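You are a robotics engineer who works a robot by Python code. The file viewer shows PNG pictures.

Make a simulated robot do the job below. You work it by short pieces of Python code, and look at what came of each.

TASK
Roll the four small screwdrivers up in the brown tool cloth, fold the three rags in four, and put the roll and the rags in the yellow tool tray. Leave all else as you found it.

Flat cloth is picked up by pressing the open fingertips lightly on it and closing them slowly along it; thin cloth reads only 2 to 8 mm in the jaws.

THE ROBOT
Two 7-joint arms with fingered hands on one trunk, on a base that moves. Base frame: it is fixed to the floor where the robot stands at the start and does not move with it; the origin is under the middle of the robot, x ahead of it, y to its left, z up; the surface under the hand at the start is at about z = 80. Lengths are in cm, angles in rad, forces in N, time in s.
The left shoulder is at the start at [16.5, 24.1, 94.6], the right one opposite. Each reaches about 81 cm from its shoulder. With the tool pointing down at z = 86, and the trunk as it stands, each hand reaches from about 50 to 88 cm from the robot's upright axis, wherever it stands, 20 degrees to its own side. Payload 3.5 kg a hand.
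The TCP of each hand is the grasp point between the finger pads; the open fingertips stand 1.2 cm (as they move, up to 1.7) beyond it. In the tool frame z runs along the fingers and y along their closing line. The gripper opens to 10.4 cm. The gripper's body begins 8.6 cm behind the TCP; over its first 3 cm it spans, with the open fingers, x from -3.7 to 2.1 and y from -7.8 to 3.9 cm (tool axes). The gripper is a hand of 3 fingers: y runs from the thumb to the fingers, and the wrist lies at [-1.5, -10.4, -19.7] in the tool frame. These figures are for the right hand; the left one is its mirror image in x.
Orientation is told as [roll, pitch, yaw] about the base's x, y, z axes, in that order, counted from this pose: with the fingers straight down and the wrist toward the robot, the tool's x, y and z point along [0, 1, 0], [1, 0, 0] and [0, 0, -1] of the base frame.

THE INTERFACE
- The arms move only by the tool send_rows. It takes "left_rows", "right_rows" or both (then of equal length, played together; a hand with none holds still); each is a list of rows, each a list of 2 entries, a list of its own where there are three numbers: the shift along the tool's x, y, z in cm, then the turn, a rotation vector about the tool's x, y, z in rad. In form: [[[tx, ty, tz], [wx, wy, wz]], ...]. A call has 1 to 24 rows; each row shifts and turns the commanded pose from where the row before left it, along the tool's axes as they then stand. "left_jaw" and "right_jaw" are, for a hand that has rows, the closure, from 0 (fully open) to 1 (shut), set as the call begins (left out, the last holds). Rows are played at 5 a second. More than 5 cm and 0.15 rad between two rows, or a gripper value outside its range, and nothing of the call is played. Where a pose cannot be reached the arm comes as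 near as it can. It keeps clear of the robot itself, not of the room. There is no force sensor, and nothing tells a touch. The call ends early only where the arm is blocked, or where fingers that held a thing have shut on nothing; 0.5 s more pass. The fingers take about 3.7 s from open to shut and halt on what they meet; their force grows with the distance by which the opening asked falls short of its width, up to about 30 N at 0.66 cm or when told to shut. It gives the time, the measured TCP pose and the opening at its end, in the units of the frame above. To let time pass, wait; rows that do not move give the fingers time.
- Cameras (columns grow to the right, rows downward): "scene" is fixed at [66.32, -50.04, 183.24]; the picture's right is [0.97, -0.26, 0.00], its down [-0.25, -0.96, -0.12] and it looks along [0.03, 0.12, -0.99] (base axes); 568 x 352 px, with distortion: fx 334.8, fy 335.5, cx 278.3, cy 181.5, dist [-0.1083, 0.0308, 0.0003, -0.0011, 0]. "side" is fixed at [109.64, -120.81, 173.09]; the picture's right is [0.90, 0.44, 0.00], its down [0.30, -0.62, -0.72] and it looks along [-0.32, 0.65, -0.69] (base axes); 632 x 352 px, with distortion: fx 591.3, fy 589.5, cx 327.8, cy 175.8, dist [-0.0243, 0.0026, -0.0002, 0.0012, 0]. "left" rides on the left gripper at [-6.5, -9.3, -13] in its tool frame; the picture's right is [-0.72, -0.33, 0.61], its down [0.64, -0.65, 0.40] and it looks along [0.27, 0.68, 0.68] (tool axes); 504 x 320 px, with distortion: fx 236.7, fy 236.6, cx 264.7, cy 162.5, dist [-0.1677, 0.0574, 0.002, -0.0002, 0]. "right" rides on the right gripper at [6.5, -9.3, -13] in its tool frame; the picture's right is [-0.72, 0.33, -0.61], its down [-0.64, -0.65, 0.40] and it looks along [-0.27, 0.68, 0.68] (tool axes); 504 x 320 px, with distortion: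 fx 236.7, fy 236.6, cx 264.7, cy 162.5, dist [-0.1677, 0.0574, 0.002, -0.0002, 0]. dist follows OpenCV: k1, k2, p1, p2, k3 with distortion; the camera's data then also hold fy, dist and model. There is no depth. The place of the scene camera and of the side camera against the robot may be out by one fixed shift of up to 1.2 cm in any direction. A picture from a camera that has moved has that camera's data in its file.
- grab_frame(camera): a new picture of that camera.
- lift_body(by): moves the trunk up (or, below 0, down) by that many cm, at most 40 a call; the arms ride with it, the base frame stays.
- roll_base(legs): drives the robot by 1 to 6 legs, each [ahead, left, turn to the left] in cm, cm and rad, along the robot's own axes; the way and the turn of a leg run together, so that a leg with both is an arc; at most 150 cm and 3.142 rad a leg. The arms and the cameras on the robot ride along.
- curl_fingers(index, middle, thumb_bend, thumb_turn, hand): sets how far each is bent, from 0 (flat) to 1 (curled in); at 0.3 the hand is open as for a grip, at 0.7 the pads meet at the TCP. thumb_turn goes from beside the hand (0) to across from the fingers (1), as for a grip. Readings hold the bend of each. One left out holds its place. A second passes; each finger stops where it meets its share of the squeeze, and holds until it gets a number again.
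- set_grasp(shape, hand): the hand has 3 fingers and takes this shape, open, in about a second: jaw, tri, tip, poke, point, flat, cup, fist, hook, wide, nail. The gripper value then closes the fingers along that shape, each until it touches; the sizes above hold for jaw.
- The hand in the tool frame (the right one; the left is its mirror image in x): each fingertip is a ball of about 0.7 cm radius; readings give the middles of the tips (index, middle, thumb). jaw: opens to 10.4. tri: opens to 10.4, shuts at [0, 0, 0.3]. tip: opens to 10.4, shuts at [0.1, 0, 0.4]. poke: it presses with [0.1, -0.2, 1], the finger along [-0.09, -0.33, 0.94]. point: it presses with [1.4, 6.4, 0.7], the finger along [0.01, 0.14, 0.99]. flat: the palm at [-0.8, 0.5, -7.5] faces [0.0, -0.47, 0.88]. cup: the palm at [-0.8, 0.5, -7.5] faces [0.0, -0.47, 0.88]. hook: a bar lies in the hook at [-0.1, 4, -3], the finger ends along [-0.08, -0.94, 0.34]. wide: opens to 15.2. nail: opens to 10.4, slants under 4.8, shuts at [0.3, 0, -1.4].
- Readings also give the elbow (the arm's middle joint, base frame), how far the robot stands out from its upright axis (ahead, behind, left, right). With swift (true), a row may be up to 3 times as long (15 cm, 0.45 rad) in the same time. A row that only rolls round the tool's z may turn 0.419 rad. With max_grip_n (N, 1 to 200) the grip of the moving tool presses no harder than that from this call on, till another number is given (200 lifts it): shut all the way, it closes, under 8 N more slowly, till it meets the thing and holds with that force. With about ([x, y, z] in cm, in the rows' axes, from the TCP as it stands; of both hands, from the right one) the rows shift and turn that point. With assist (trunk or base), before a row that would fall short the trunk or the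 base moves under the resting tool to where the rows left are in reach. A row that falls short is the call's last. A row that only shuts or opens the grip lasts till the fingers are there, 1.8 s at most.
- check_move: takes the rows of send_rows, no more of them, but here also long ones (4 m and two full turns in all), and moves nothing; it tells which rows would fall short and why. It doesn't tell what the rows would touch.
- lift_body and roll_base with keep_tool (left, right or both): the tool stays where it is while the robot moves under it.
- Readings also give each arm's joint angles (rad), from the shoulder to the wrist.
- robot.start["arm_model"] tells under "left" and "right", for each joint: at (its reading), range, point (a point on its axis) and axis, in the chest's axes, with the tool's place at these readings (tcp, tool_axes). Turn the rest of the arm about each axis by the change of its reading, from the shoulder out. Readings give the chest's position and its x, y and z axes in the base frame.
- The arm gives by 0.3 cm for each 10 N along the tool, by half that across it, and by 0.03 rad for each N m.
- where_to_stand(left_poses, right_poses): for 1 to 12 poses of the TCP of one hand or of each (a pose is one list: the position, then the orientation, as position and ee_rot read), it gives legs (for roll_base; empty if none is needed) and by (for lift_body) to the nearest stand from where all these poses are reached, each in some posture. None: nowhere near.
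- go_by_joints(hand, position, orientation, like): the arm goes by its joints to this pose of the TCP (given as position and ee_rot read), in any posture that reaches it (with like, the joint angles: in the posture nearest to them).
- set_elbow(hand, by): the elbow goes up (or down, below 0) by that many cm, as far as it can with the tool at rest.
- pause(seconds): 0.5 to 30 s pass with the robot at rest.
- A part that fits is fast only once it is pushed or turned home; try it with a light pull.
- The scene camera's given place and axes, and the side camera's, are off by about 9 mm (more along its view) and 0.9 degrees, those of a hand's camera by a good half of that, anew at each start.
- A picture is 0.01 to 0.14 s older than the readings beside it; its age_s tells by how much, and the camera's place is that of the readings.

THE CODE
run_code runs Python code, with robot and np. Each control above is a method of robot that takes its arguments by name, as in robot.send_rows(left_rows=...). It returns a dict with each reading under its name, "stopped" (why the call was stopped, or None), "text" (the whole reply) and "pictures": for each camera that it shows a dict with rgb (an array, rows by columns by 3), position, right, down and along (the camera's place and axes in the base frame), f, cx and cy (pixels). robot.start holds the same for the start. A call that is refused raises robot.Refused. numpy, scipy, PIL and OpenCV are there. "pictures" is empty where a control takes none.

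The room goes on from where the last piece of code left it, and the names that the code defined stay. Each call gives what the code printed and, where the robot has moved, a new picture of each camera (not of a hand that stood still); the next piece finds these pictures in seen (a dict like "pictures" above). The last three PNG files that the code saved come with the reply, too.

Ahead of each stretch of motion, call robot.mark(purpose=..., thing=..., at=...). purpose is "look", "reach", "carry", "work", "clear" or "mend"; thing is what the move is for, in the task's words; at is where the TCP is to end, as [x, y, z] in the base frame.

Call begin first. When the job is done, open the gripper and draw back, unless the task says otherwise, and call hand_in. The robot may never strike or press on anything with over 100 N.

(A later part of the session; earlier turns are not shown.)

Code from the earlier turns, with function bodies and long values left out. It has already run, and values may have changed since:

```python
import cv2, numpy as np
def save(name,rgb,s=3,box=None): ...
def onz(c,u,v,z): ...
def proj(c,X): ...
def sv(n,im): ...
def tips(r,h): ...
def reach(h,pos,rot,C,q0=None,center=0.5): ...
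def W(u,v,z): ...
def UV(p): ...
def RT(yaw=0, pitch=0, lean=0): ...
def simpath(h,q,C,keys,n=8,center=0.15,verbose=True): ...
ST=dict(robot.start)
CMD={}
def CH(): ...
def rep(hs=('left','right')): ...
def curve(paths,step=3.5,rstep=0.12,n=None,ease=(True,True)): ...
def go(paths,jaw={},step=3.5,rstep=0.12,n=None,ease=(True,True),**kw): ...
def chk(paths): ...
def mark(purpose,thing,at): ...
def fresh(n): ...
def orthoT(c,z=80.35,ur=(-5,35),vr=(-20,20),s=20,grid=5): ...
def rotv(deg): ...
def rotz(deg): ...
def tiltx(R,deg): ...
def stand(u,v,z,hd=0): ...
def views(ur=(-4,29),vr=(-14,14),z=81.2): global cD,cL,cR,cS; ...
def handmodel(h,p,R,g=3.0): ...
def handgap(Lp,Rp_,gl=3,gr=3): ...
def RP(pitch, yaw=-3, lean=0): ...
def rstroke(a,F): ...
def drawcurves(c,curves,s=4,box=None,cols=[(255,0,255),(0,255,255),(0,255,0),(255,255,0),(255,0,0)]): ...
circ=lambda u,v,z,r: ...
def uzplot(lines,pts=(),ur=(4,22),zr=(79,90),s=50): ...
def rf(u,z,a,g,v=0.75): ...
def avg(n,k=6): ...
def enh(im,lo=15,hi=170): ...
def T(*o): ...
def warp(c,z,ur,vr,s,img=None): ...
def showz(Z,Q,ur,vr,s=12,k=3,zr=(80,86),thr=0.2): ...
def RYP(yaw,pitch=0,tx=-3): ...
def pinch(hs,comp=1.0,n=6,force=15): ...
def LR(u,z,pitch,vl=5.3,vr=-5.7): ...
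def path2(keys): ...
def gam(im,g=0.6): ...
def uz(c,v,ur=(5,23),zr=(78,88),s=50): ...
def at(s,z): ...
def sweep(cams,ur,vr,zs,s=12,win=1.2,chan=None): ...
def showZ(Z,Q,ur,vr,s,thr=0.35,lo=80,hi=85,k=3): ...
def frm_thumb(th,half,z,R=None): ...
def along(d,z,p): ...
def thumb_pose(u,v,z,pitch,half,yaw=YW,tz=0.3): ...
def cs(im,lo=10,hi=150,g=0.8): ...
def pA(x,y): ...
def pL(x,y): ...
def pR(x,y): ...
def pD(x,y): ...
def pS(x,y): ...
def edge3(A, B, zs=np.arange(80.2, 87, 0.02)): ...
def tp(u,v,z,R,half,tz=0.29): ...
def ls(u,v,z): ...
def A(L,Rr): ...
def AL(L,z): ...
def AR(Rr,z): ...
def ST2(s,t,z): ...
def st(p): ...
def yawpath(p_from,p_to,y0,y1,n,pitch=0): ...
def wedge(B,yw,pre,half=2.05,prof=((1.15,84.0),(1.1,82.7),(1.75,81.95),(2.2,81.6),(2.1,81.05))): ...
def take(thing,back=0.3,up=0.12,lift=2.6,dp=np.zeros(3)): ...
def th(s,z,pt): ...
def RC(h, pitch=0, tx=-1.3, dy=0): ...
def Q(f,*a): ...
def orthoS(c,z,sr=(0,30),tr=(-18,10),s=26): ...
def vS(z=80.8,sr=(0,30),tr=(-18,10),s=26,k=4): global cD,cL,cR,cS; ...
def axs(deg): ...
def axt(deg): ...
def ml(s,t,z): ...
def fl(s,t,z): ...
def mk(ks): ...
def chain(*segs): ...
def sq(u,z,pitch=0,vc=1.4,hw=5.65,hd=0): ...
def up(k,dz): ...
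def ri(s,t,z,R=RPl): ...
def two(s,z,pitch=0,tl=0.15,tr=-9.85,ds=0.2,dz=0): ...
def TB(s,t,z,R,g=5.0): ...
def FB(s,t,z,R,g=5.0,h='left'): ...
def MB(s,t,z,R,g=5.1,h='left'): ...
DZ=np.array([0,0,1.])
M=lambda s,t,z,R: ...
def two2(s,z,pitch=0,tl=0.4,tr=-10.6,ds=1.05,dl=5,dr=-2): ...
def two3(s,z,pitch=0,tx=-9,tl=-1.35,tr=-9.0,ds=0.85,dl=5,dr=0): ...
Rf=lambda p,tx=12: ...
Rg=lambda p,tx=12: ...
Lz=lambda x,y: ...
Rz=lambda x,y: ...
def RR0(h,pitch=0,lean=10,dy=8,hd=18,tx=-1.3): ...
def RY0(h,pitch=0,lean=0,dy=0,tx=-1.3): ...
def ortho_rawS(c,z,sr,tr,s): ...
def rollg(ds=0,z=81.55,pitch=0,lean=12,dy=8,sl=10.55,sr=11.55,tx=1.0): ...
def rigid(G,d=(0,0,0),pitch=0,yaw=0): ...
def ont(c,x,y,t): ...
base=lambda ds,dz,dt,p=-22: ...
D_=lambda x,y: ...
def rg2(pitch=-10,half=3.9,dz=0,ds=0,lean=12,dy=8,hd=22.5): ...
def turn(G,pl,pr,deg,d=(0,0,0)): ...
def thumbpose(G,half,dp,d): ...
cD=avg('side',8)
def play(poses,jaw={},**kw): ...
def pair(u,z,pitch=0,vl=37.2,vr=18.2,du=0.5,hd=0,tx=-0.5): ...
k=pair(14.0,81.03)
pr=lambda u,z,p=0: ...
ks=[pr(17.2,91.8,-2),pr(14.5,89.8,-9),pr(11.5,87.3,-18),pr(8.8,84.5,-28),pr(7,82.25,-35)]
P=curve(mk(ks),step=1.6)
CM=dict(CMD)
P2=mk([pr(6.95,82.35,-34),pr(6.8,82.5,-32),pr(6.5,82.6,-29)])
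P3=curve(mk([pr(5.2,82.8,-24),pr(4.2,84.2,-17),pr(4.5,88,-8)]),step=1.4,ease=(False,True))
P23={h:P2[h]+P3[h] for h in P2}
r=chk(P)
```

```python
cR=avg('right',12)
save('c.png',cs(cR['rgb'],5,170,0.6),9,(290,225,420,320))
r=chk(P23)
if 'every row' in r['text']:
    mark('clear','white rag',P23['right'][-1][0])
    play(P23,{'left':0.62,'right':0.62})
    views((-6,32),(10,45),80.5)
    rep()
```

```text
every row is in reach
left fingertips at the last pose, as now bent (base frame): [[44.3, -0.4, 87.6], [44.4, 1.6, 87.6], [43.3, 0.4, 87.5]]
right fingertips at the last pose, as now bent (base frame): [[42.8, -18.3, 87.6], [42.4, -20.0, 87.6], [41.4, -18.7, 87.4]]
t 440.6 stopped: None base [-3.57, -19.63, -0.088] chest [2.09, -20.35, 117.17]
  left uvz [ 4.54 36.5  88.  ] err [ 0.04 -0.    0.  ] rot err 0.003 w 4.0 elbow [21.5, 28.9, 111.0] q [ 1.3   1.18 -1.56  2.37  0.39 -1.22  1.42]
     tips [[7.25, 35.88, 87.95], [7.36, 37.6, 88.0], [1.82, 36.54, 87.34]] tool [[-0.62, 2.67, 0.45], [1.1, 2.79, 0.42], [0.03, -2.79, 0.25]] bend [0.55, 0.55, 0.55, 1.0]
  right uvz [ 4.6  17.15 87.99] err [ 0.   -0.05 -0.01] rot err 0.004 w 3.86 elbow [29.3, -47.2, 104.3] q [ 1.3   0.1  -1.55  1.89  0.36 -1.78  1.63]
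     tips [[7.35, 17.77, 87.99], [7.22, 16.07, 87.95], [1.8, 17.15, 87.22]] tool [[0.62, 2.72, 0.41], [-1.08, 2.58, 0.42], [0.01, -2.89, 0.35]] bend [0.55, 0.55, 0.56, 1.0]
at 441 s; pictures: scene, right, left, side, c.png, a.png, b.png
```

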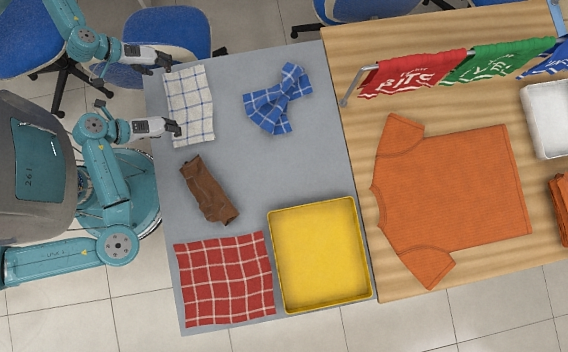

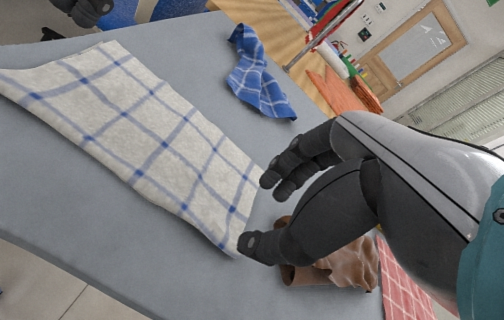

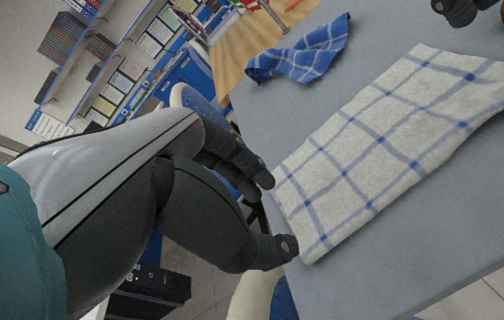

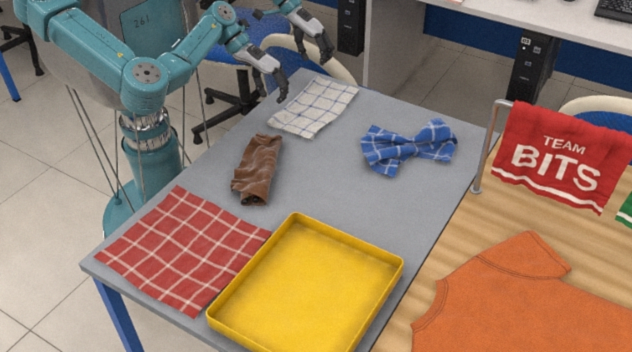

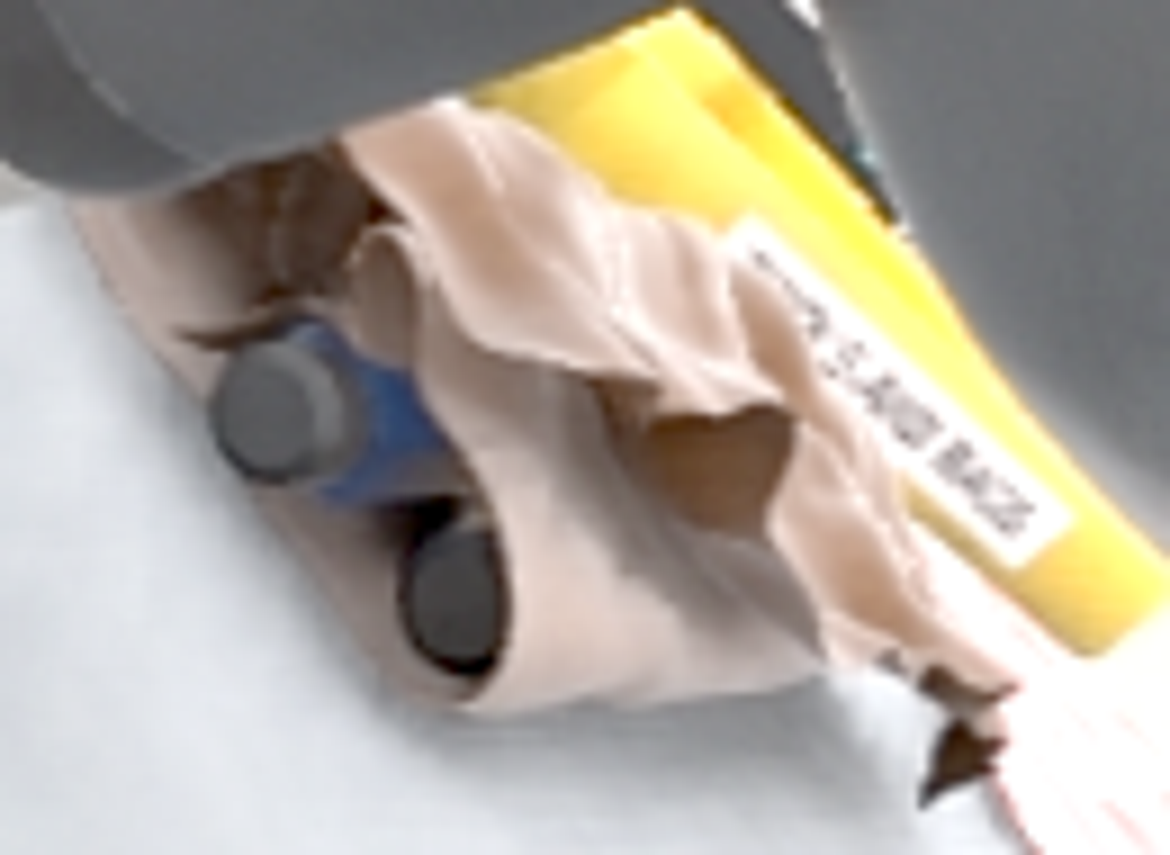

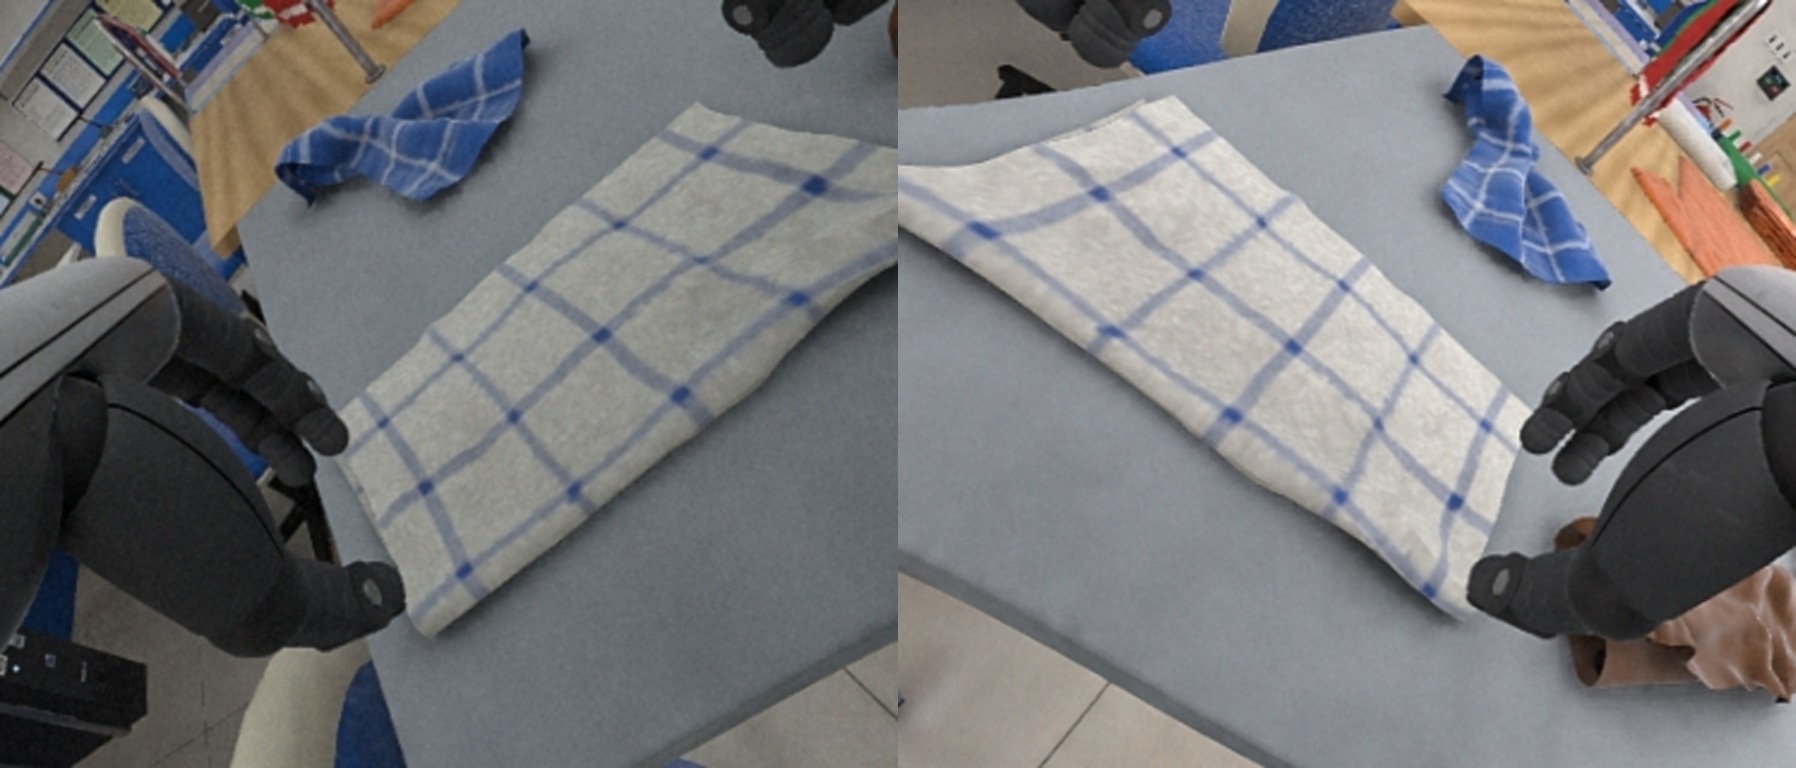

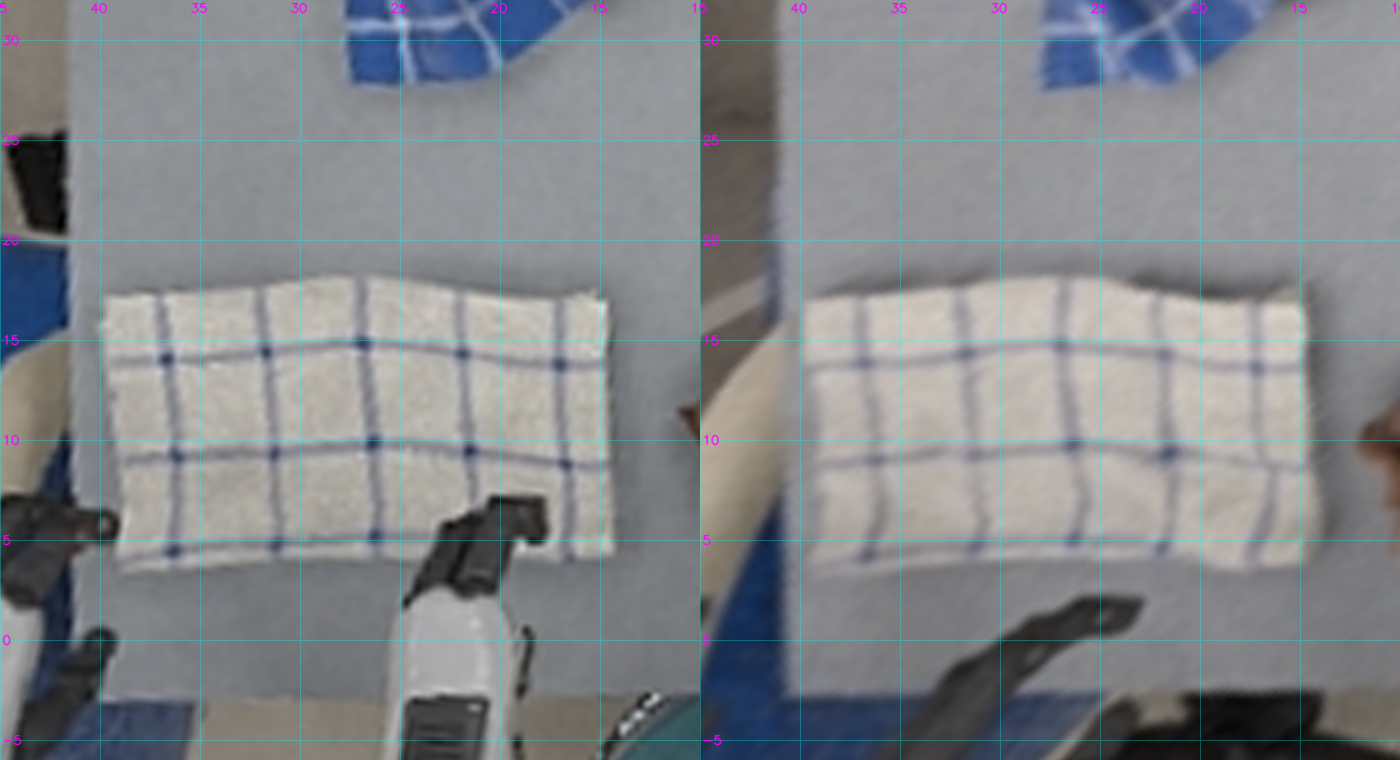

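```python
Rin=RYP(90,0,-0.5)
kR=(W(11.0,26.9,81.2),Rin)
kL=(W(13,43.5,97),RY0('left',0))
PR=chain(({'right':[(W(7.5,21,88),RYP(45,-3,-0.5)),(W(10.8,26.5,84.8),Rin)]},dict(step=3,rstep=0.135,ease=(True,False))),({'right':[(kR[0]+DZ*1,Rin),kR]},dict(step=1.0,ease=(False,True))))
n=len(PR['right']);PL=curve({'left':[(W(7,39,93),RY0('left',-4)),kL]},n=10)['left'];PL=PL+[PL[-1]]*(n-len(PL))
P={'left':PL,'right':PR['right']}
print(n,[handgap(a,b,3,3.3)[0] for a,b in zip(P['left'],P['right'])])
r=chk(P)
```

```text
18 [1.8, 3.3, 5.4, 7.5, 9.6, 11.7, 13.7, 14.4, 14.5, 14.4, 13.7, 13.2, 12.7, 12.6, 12.8, 13.0, 13.2, 13.3]
every row is in reach
left fingertips at the last pose, as now bent (base frame): [[56.0, 5.8, 96.7], [56.1, 7.5, 96.7], [50.5, 6.9, 96.7]]
right fingertips at the last pose, as now bent (base frame): [[49.4, -7.0, 80.8], [51.0, -7.2, 80.8], [49.5, -12.5, 80.9]]
at 441 s; pictures: scene, side
```

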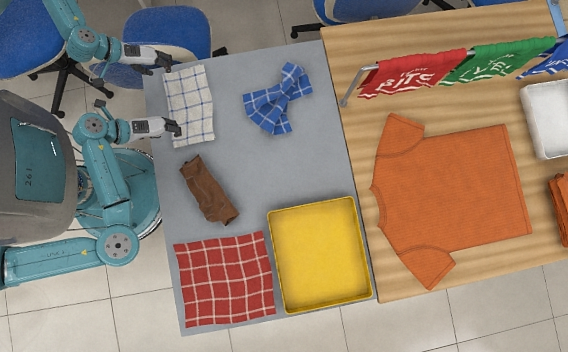

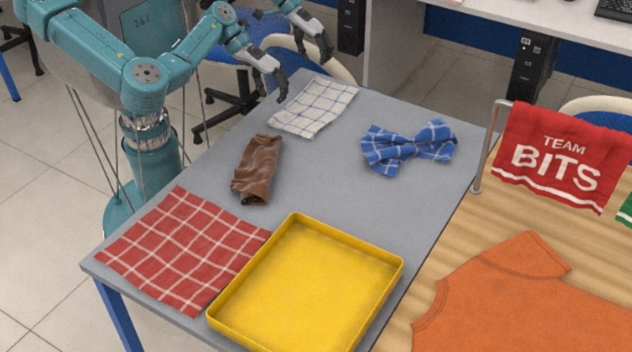

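```python
kL=(W(9,41.5,94),RY0('left',0))
PL=curve({'left':[kL]},n=7)['left'];PL=PL+[PL[-1]]*(n-len(PL));P={'left':PL,'right':PR['right']}
print(min(handgap(a,b,3,3.3)[0] for a,b in zip(P['left'],P['right'])))
mark('reach','white rag',kR[0])
play(P,{'right':0.5})
print([UV(t).round(2) for t in tips(ST,'right')],ST['right_fingertips'])
pinch(('right',),2.6,12,12)
print(ST['right_grip_width'],[UV(t).round(2) for t in tips(ST,'right')],ST['right_fingertips'])
views((-6,32),(10,45),80.5)
```

```text
1.9
[array([10.46, 30.3 , 81.03]), array([12.28, 30.23, 80.98]), array([11.07, 23.49, 81.02])] [[0.62, 3.37, 0.38], [-1.2, 3.31, 0.43], [-0.02, -3.44, 0.33]]
0.0 [array([10.85, 29.47, 81.12]), array([12.17, 29.75, 81.1 ]), array([11.26, 28.03, 81.08])] [[0.22, -0.09, 0.32], [-1.1, 0.2, 0.34], [-0.2, -1.53, 0.35]]
at 447 s; pictures: scene, right, left, side, a.png, b.png
```

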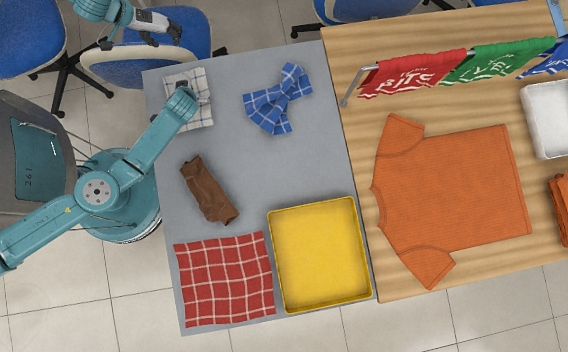

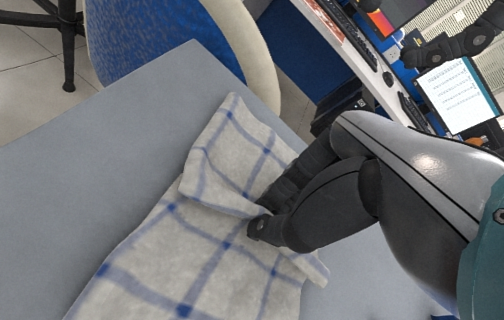

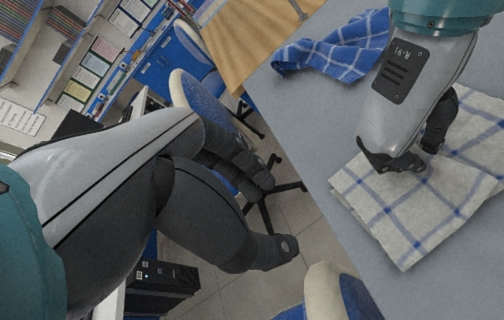

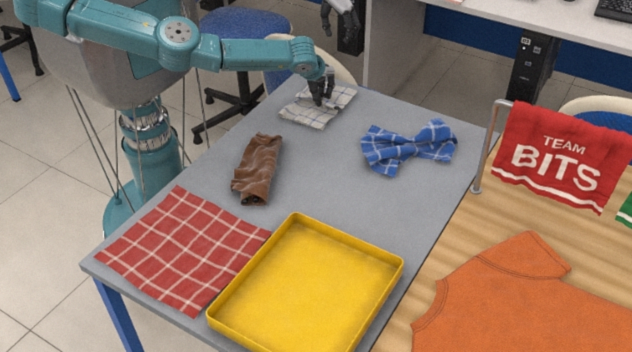

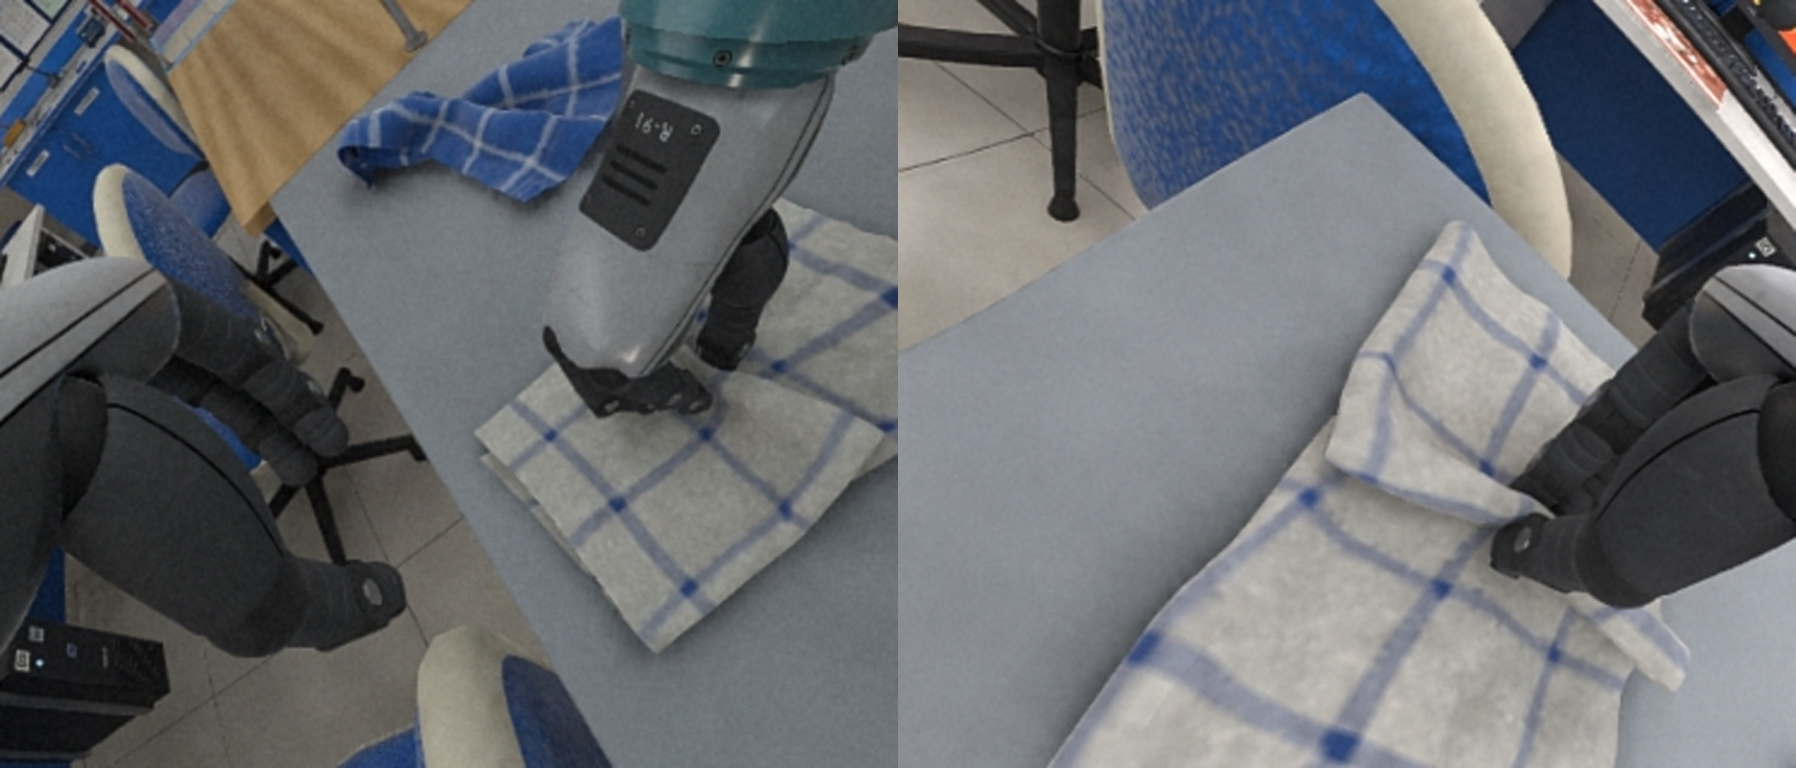

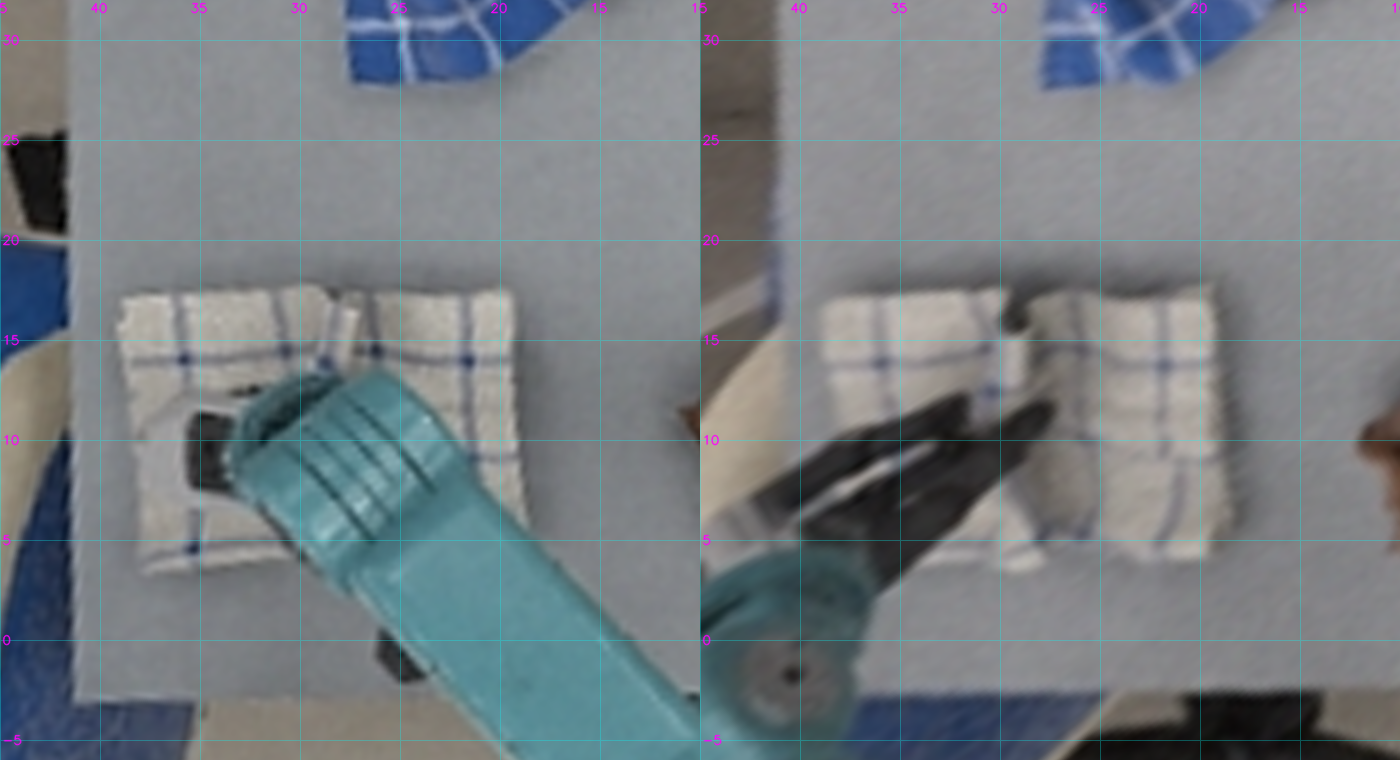

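```python
import inspect, time
rep(('left','right'))
```

```text
t 447.4 stopped: None base [-3.57, -19.62, -0.088] chest [2.06, -20.34, 117.18]
  left uvz [ 9.07 41.46 94.04] err [ 0.07 -0.04  0.04] rot err 0.004 w 4.0 elbow [21.3, 29.6, 114.4] q [ 1.51  1.22 -1.44  2.15  0.9  -1.17  1.04]
     tips [[11.75, 40.83, 93.64], [11.87, 42.55, 93.68], [6.29, 41.5, 93.73]] tool [[-0.62, 2.67, 0.45], [1.1, 2.79, 0.42], [0.03, -2.79, 0.25]] bend [0.55, 0.55, 0.55, 1.0]
  right uvz [11.07 29.55 81.44] err [0.07 0.05 0.24] rot err 0.004 w 0.0 elbow [28.7, -34.2, 107.2] q [ 1.35 -0.34 -1.4   0.49  1.66 -0.95 -0.95]
     tips [[10.85, 29.47, 81.12], [12.17, 29.75, 81.1], [11.26, 28.03, 81.08]] tool [[0.22, -0.09, 0.32], [-1.1, 0.2, 0.34], [-0.2, -1.53, 0.35]] bend [0.71, 0.71, 0.68, 1.0]
at 447 s; pictures: none, as the robot has not moved
```

```python
cS=avg('scene');cD=avg('side');cR=fresh('right');cL=fresh('left')
sv('a.png',np.hstack([orthoT(cS,80.3,(-8,60),(-46,46),s=10),orthoT(cD,80.3,(-8,60),(-46,46),s=10)]))
sv('b.png',np.hstack([cv2.resize(cL['rgb'],None,fx=1.8,fy=1.8),cv2.resize(cR['rgb'],None,fx=1.8,fy=1.8)]))
sv('c.png',np.vstack([cv2.resize(cS['rgb'],None,fx=2.2,fy=2.2)[:, :1240],cv2.resize(cD['rgb'],None,fx=2,fy=2)[:, :1240]]))
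print(CMD['right'][1], UV(CMD['right'][0]))
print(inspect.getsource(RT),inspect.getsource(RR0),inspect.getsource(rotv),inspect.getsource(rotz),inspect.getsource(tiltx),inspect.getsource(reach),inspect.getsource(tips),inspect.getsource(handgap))
```

```text
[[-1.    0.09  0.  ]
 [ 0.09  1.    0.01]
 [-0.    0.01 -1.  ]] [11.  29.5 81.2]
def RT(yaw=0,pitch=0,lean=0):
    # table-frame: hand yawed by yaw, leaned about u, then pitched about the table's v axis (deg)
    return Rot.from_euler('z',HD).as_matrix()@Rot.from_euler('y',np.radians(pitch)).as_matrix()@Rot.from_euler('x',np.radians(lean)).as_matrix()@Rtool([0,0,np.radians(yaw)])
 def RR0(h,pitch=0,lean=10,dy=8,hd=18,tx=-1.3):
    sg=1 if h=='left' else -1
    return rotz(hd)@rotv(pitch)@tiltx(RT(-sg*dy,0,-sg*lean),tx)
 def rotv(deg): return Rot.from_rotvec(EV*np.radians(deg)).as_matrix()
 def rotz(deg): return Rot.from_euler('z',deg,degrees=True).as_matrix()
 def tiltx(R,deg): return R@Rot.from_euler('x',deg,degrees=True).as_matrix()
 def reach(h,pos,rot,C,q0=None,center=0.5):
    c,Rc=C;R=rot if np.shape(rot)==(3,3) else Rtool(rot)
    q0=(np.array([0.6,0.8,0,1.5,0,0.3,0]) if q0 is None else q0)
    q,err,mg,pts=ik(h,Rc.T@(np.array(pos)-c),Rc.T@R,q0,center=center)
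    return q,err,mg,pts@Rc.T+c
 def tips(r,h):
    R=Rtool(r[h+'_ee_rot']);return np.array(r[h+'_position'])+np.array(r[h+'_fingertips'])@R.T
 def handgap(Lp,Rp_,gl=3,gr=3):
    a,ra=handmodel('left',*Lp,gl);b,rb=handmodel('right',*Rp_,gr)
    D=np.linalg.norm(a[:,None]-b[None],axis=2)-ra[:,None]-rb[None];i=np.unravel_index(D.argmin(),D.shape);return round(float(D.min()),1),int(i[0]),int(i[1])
at 447 s; pictures: a.png, b.png, c.png
```

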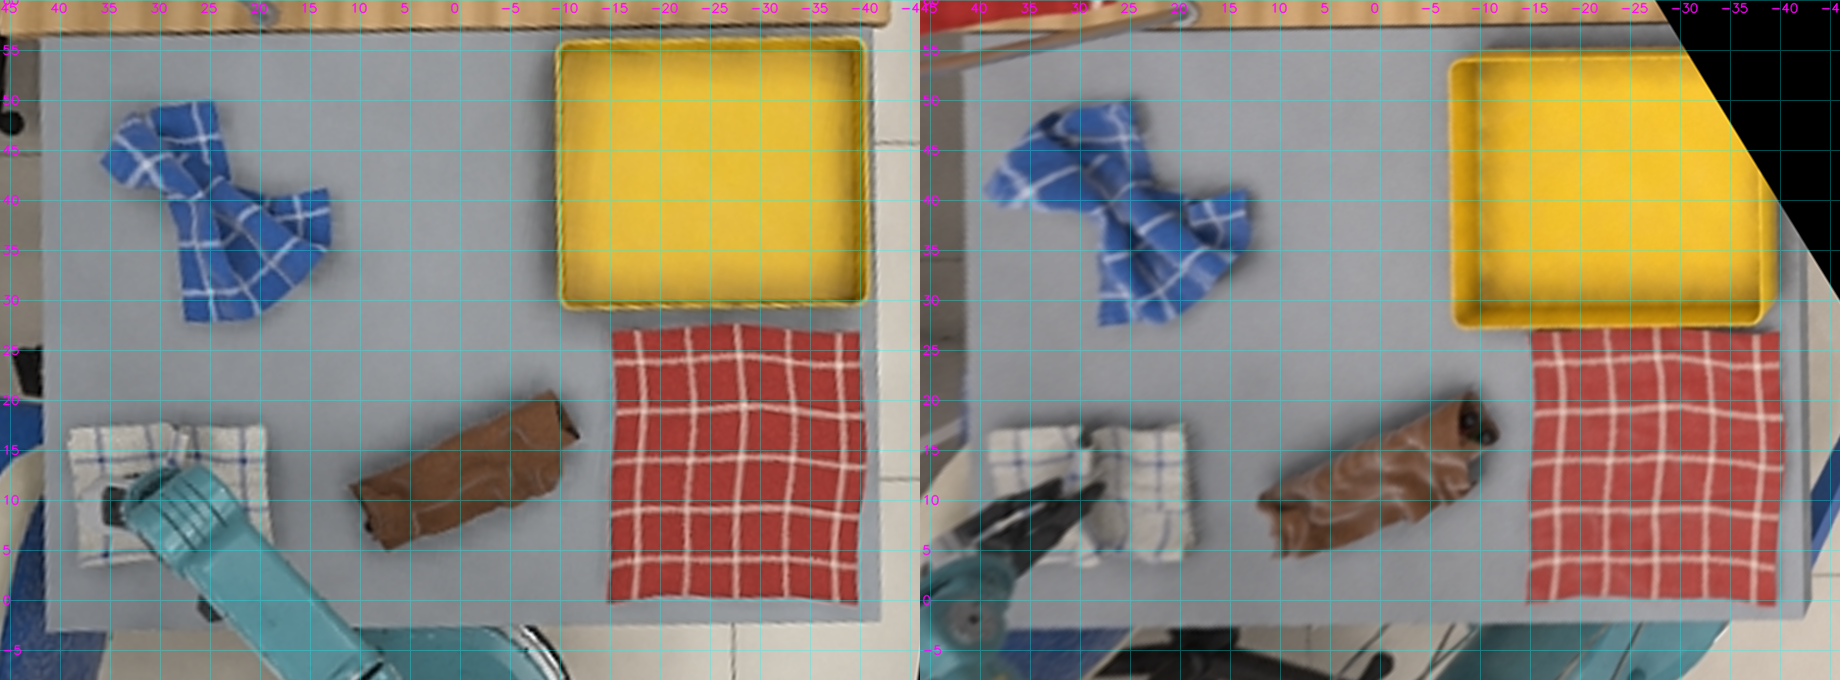

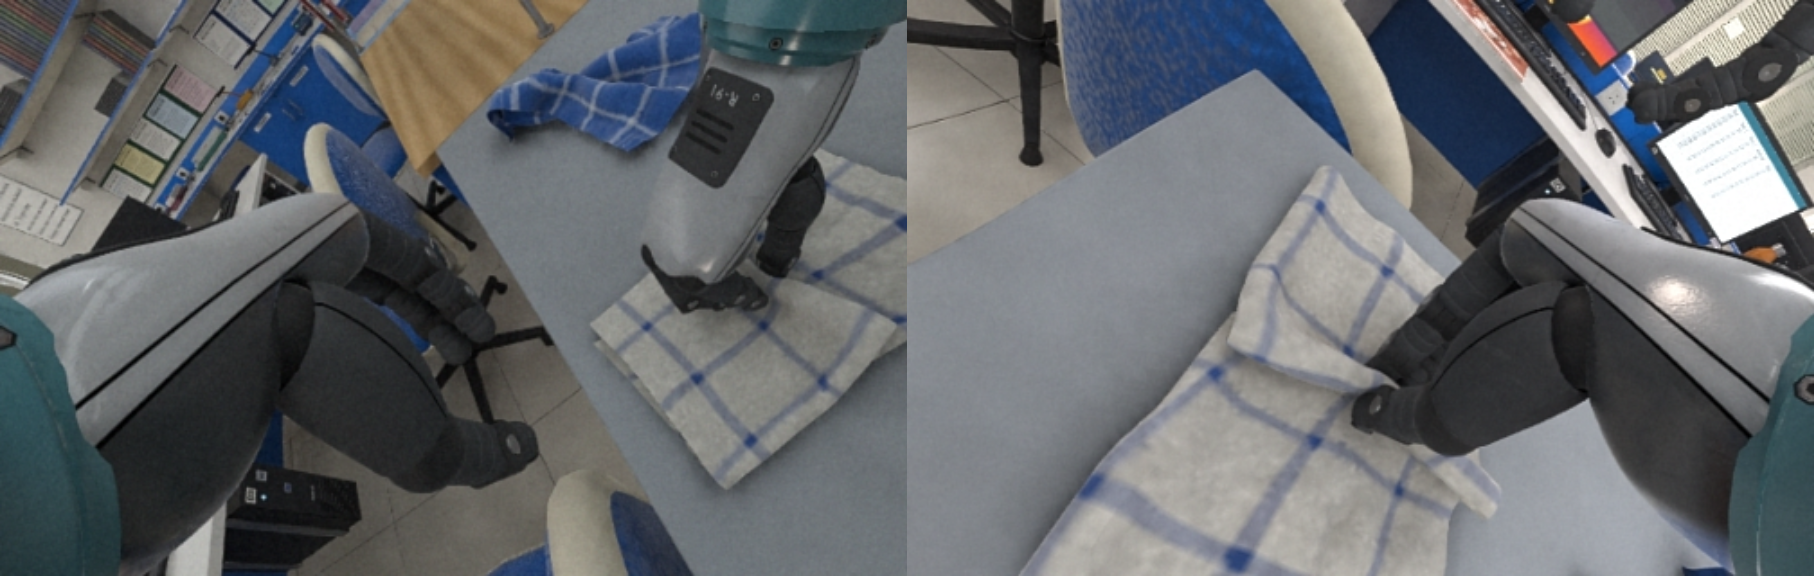

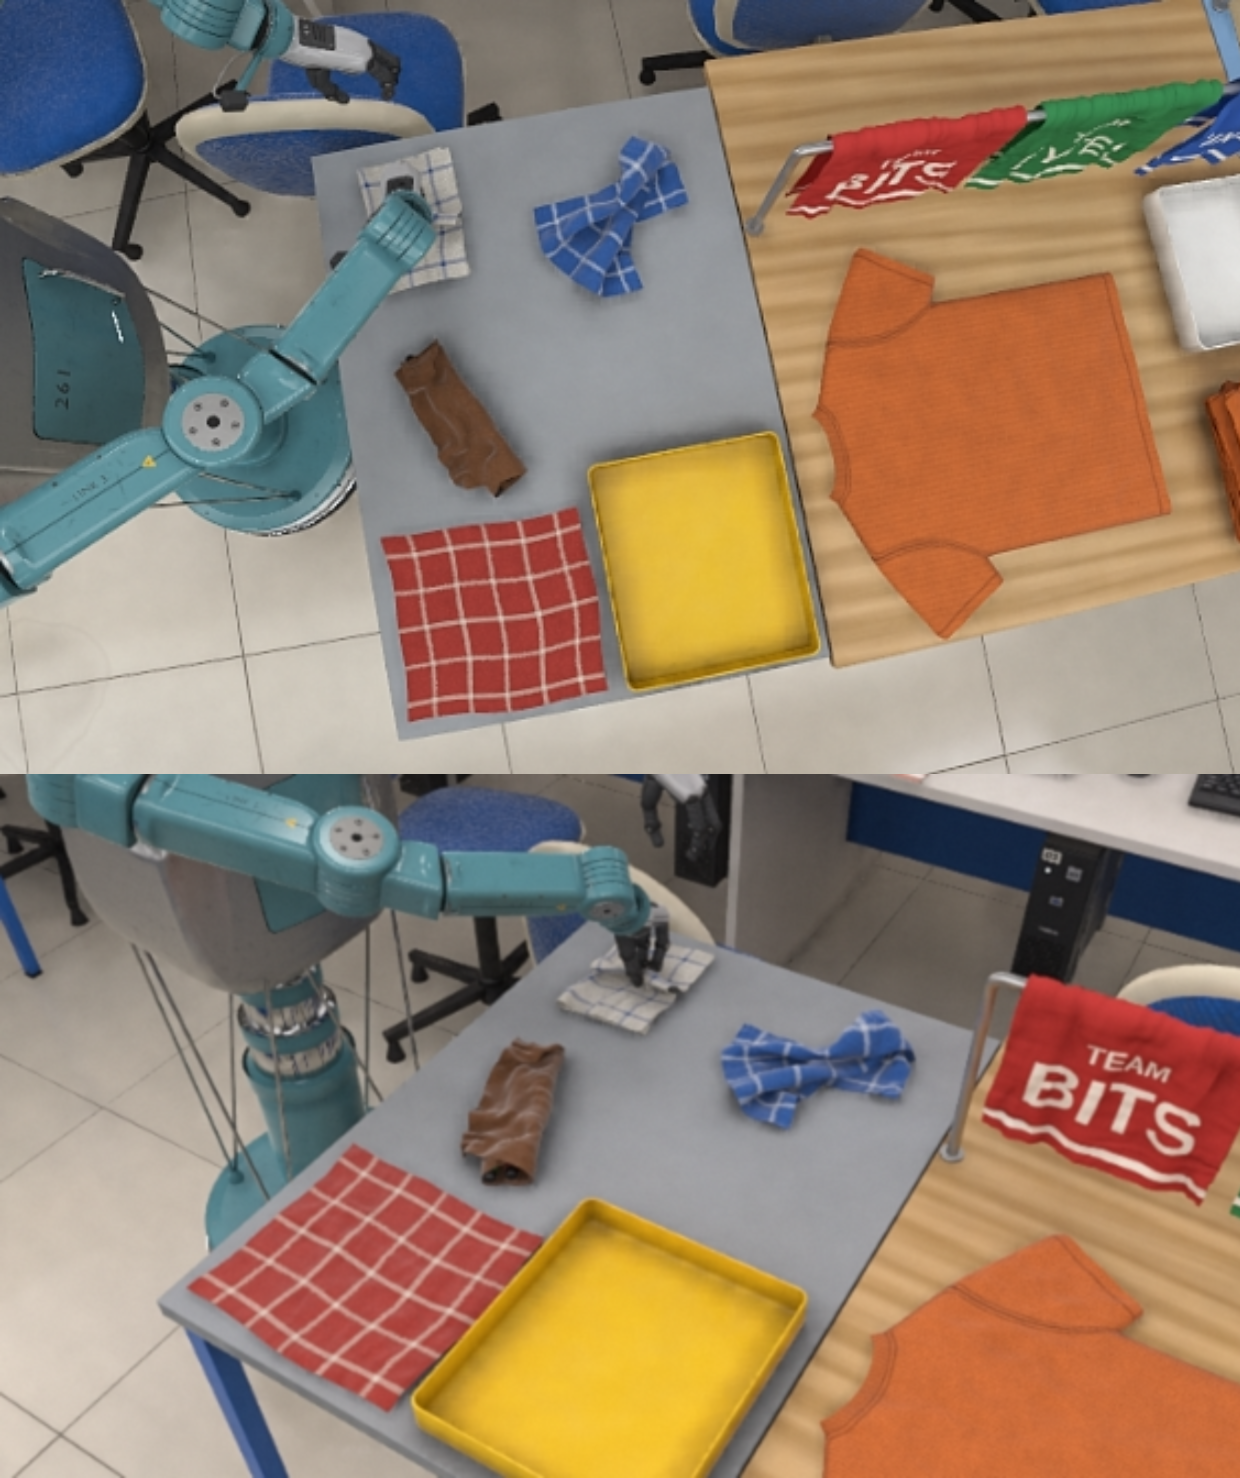

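```python
print({k:ST[k] for k in ST if 'stand' in k or 'ahead' in k or 'out' in k})
print(list(ST.keys()))
qR=np.array(ST['right_joint angles']);qL=np.array(ST['left_joint angles'])
def laykeys(h,u0,v0,zf=80.5,dz=0):
    seq=[(0,97.8,-8),(0,93.2,-8),(-1.3,91.6,-9),(-4,89.6,-13),(-7,87.2,-20),(-9.7,84.6,-28),(-11.2,82.7,-33)]
    return [('k%d'%i,W(u0+a,v0,z+dz),RY0(h,p,tx=-0.5)) for i,(a,z,p) in enumerate(seq)]
for (bu,bv,bz) in [(-41,12,117),(-30,12,117),(-26,12,117),(-30,12,108),(-33,12,100),(-36,12,95)]:
    C=stand(bu,bv,bz)
    q,res=simpath('right',qR,CH(),[('lift',W(11,29.5,95),CMD['right'][1]),('turn',W(22,8,98),RY0('right',-4,tx=-0.5))],verbose=False)
    q,res2=simpath('right',q,C,laykeys('right',53,-18),verbose=False)
    print(bu,bv,bz,np.round(res,2).tolist(),np.round(res2,2).tolist(),q)
```

```text
{'stands out': [59.0, 24.0, 58.0, 31.0], "left joints allow a turn about the tool's z of": [3.665, -2.094], "right joints allow a turn about the tool's z of": [0.349, 0.0]}
['stopped', 'text', 'time', 'left_position', 'left_ee_rot', 'left_grip_width', 'left_shape', 'left_bend', 'left_fingertips', 'left_joint angles', 'left_elbow', 'right_position', 'right_ee_rot', 'right_grip_width', 'right_shape', 'right_bend', 'right_fingertips', 'right_joint angles', 'right_elbow', 'trunk travel left (down, up)', 'robot x, y, heading', 'stands out', 'chest position', 'chest axes', 'pictures', 'arm_model', "left joints allow a turn about the tool's z of", 'stopped in row 6 (left hand)', "right joints allow a turn about the tool's z of", 'stopped in row 6 (right hand)', 'stopped in row 8 (right hand)', 'stopped in row 2 (right hand)']
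-41 12 117 [[0.0, 0.1], [0.0, 0.34]] [[22.86, 0.24], [24.31, 0.37], [24.16, 0.37], [22.75, 0.37], [19.07, 0.2], [6.85, 0.07], [3.4, 0.08]] [ 1.31  0.2  -1.39  0.18  1.51  0.05 -0.12]
-30 12 117 [[0.0, 0.1], [0.0, 0.34]] [[6.4, 0.48], [7.23, 0.48], [7.02, 0.48], [4.87, 0.06], [0.0, 0.46], [0.0, 0.94], [0.0, 1.0]] [ 0.85  0.6  -0.8   1.21 -0.07 -0.43  1.02]
-26 12 117 [[0.0, 0.1], [0.0, 0.34]] [[0.54, 0.07], [1.15, 0.05], [0.78, 0.06], [0.0, 0.56], [0.0, 0.96], [0.0, 1.09], [0.0, 1.08]] [ 0.7   0.68 -0.73  1.44 -0.11 -0.52  1.04]
-30 12 108 [[0.0, 0.1], [0.0, 0.34]] [[1.52, 0.02], [1.48, 0.02], [0.51, 0.07], [0.0, 0.62], [0.0, 1.02], [0.0, 0.95], [0.0, 0.87]] [ 1.02  0.84 -0.86  1.64  0.13 -0.71  1.03]
-33 12 100 [[0.0, 0.1], [0.0, 0.34]] [[3.08, 0.44], [3.0, 0.44], [1.86, 0.16], [0.0, 0.55], [0.0, 0.95], [0.0, 0.87], [0.0, 0.76]] [ 1.33  0.93 -0.95  1.75  0.33 -0.85  0.98]
-36 12 95 [[0.0, 0.1], [0.0, 0.34]] [[5.43, 0.02], [5.31, 0.02], [4.0, 0.02], [52.85, 0.02], [0.0, 0.84], [0.0, 0.92], [0.0, 0.79]] [ 1.55  0.92 -0.98  1.73  0.47 -0.91  0.9 ]
at 447 s; pictures: none, as the robot has not moved
```

```python
im=cv2.resize(cD['rgb'],None,fx=3,fy=3,interpolation=cv2.INTER_CUBIC).copy()
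for z in range(0,121,10):
    for du in (0,10,20):
        p=proj(cD,W(-41+du,12,z))*3+1
        cv2.circle(im,(int(p[0]),int(p[1])),3,(255,0,0) if du==0 else (255,255,0),-1)
        if du==0: cv2.putText(im,str(z),(int(p[0])-34,int(p[1])+4),0,.5,(255,0,0),1)
sv('a.png',im[:900,:900])
im=cv2.resize(cS['rgb'],None,fx=4,fy=4,interpolation=cv2.INTER_CUBIC).copy()
for bu,col in ((-41,(255,255,0)),(-27,(255,0,0))):
    pts=np.array([proj(cS,W(bu+24*np.cos(a),12+24*np.sin(a),8))*4+1.5 for a in np.linspace(0,2*np.pi,40)]).astype(np.int32)
    cv2.polylines(im,[pts],True,col,1)
sv('b.png',im[:1100,:1000])
print(UV(onz(cS,240/2.2,208/2.2,4)),UV(onz(cS,125/2.2,252/2.2,4)))
```

```text
[-49.05  71.52   4.  ] [-80.84  65.85   4.  ]
at 447 s; pictures: a.png, b.png
```

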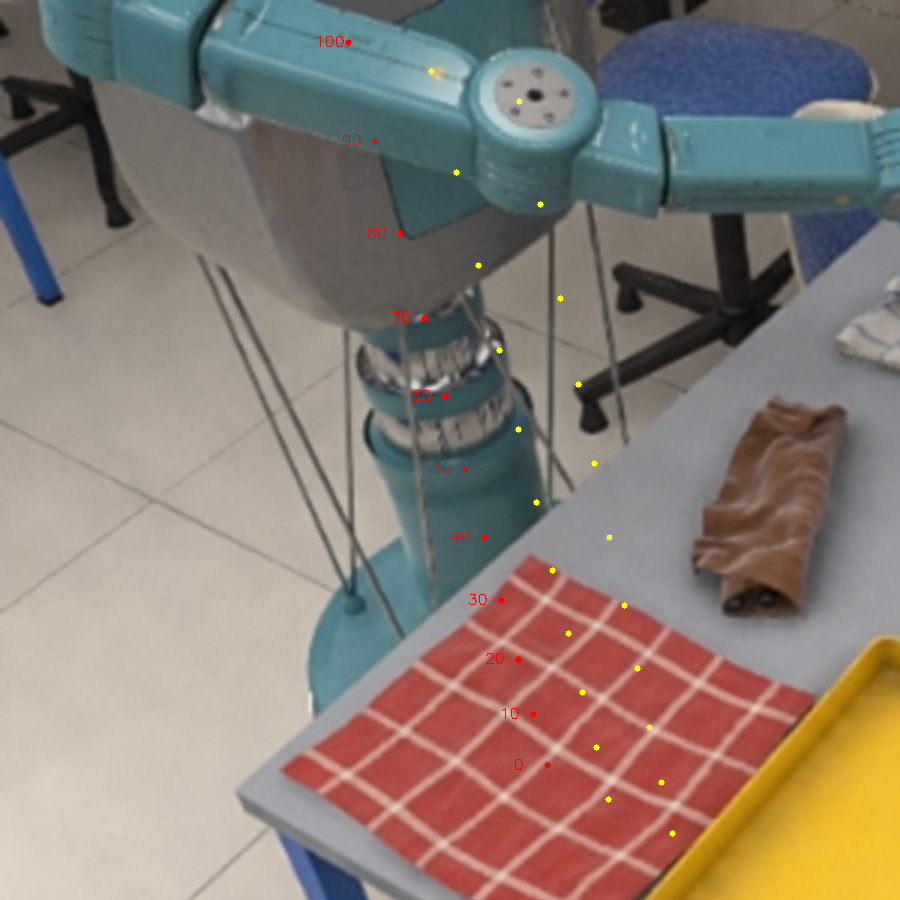

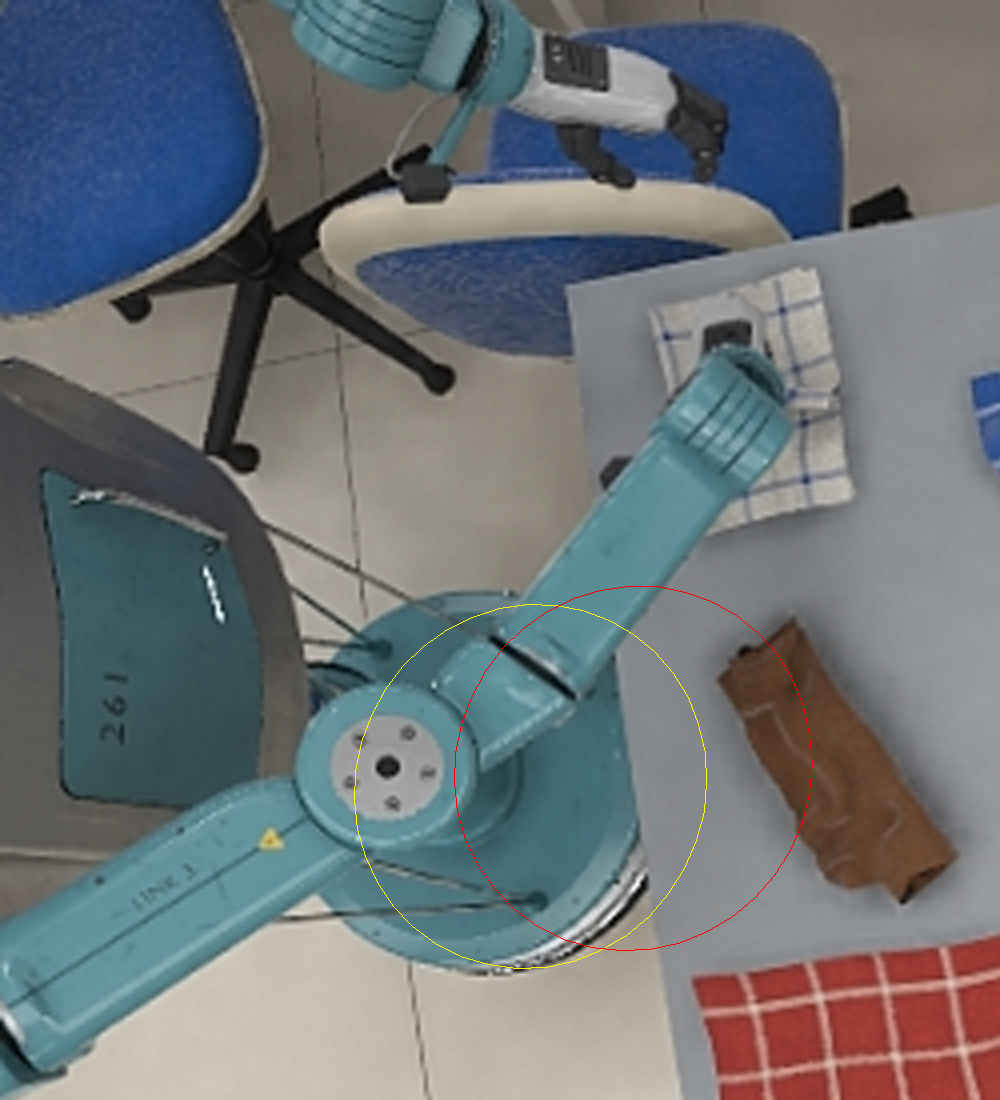

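```python
R_=CMD['right'][1]
mark('work','fold the white rag in four',W(11,29.3,88))
r=go({'right':[(W(11,29.4,88),R_)]},step=1.4,ease=(True,True))
rep(('right',))
views((-2,26),(14,44),82)
```

```text
t 449.5 stopped: None base [-3.57, -19.63, -0.088] chest [2.1, -20.35, 117.16]
  right uvz [11.01 29.39 88.05] err [ 0.01 -0.01  0.05] rot err 0.003 w 0.0 elbow [30.6, -37.5, 110.0] q [ 1.48 -0.22 -1.44  0.75  1.68 -1.   -0.73]
     tips [[10.79, 29.3, 87.73], [12.11, 29.59, 87.71], [11.34, 27.94, 87.73]] tool [[0.22, -0.09, 0.32], [-1.1, 0.2, 0.34], [-0.33, -1.45, 0.31]] bend [0.71, 0.71, 0.67, 1.0]
at 450 s; pictures: scene, right, side, a.png, b.png
```

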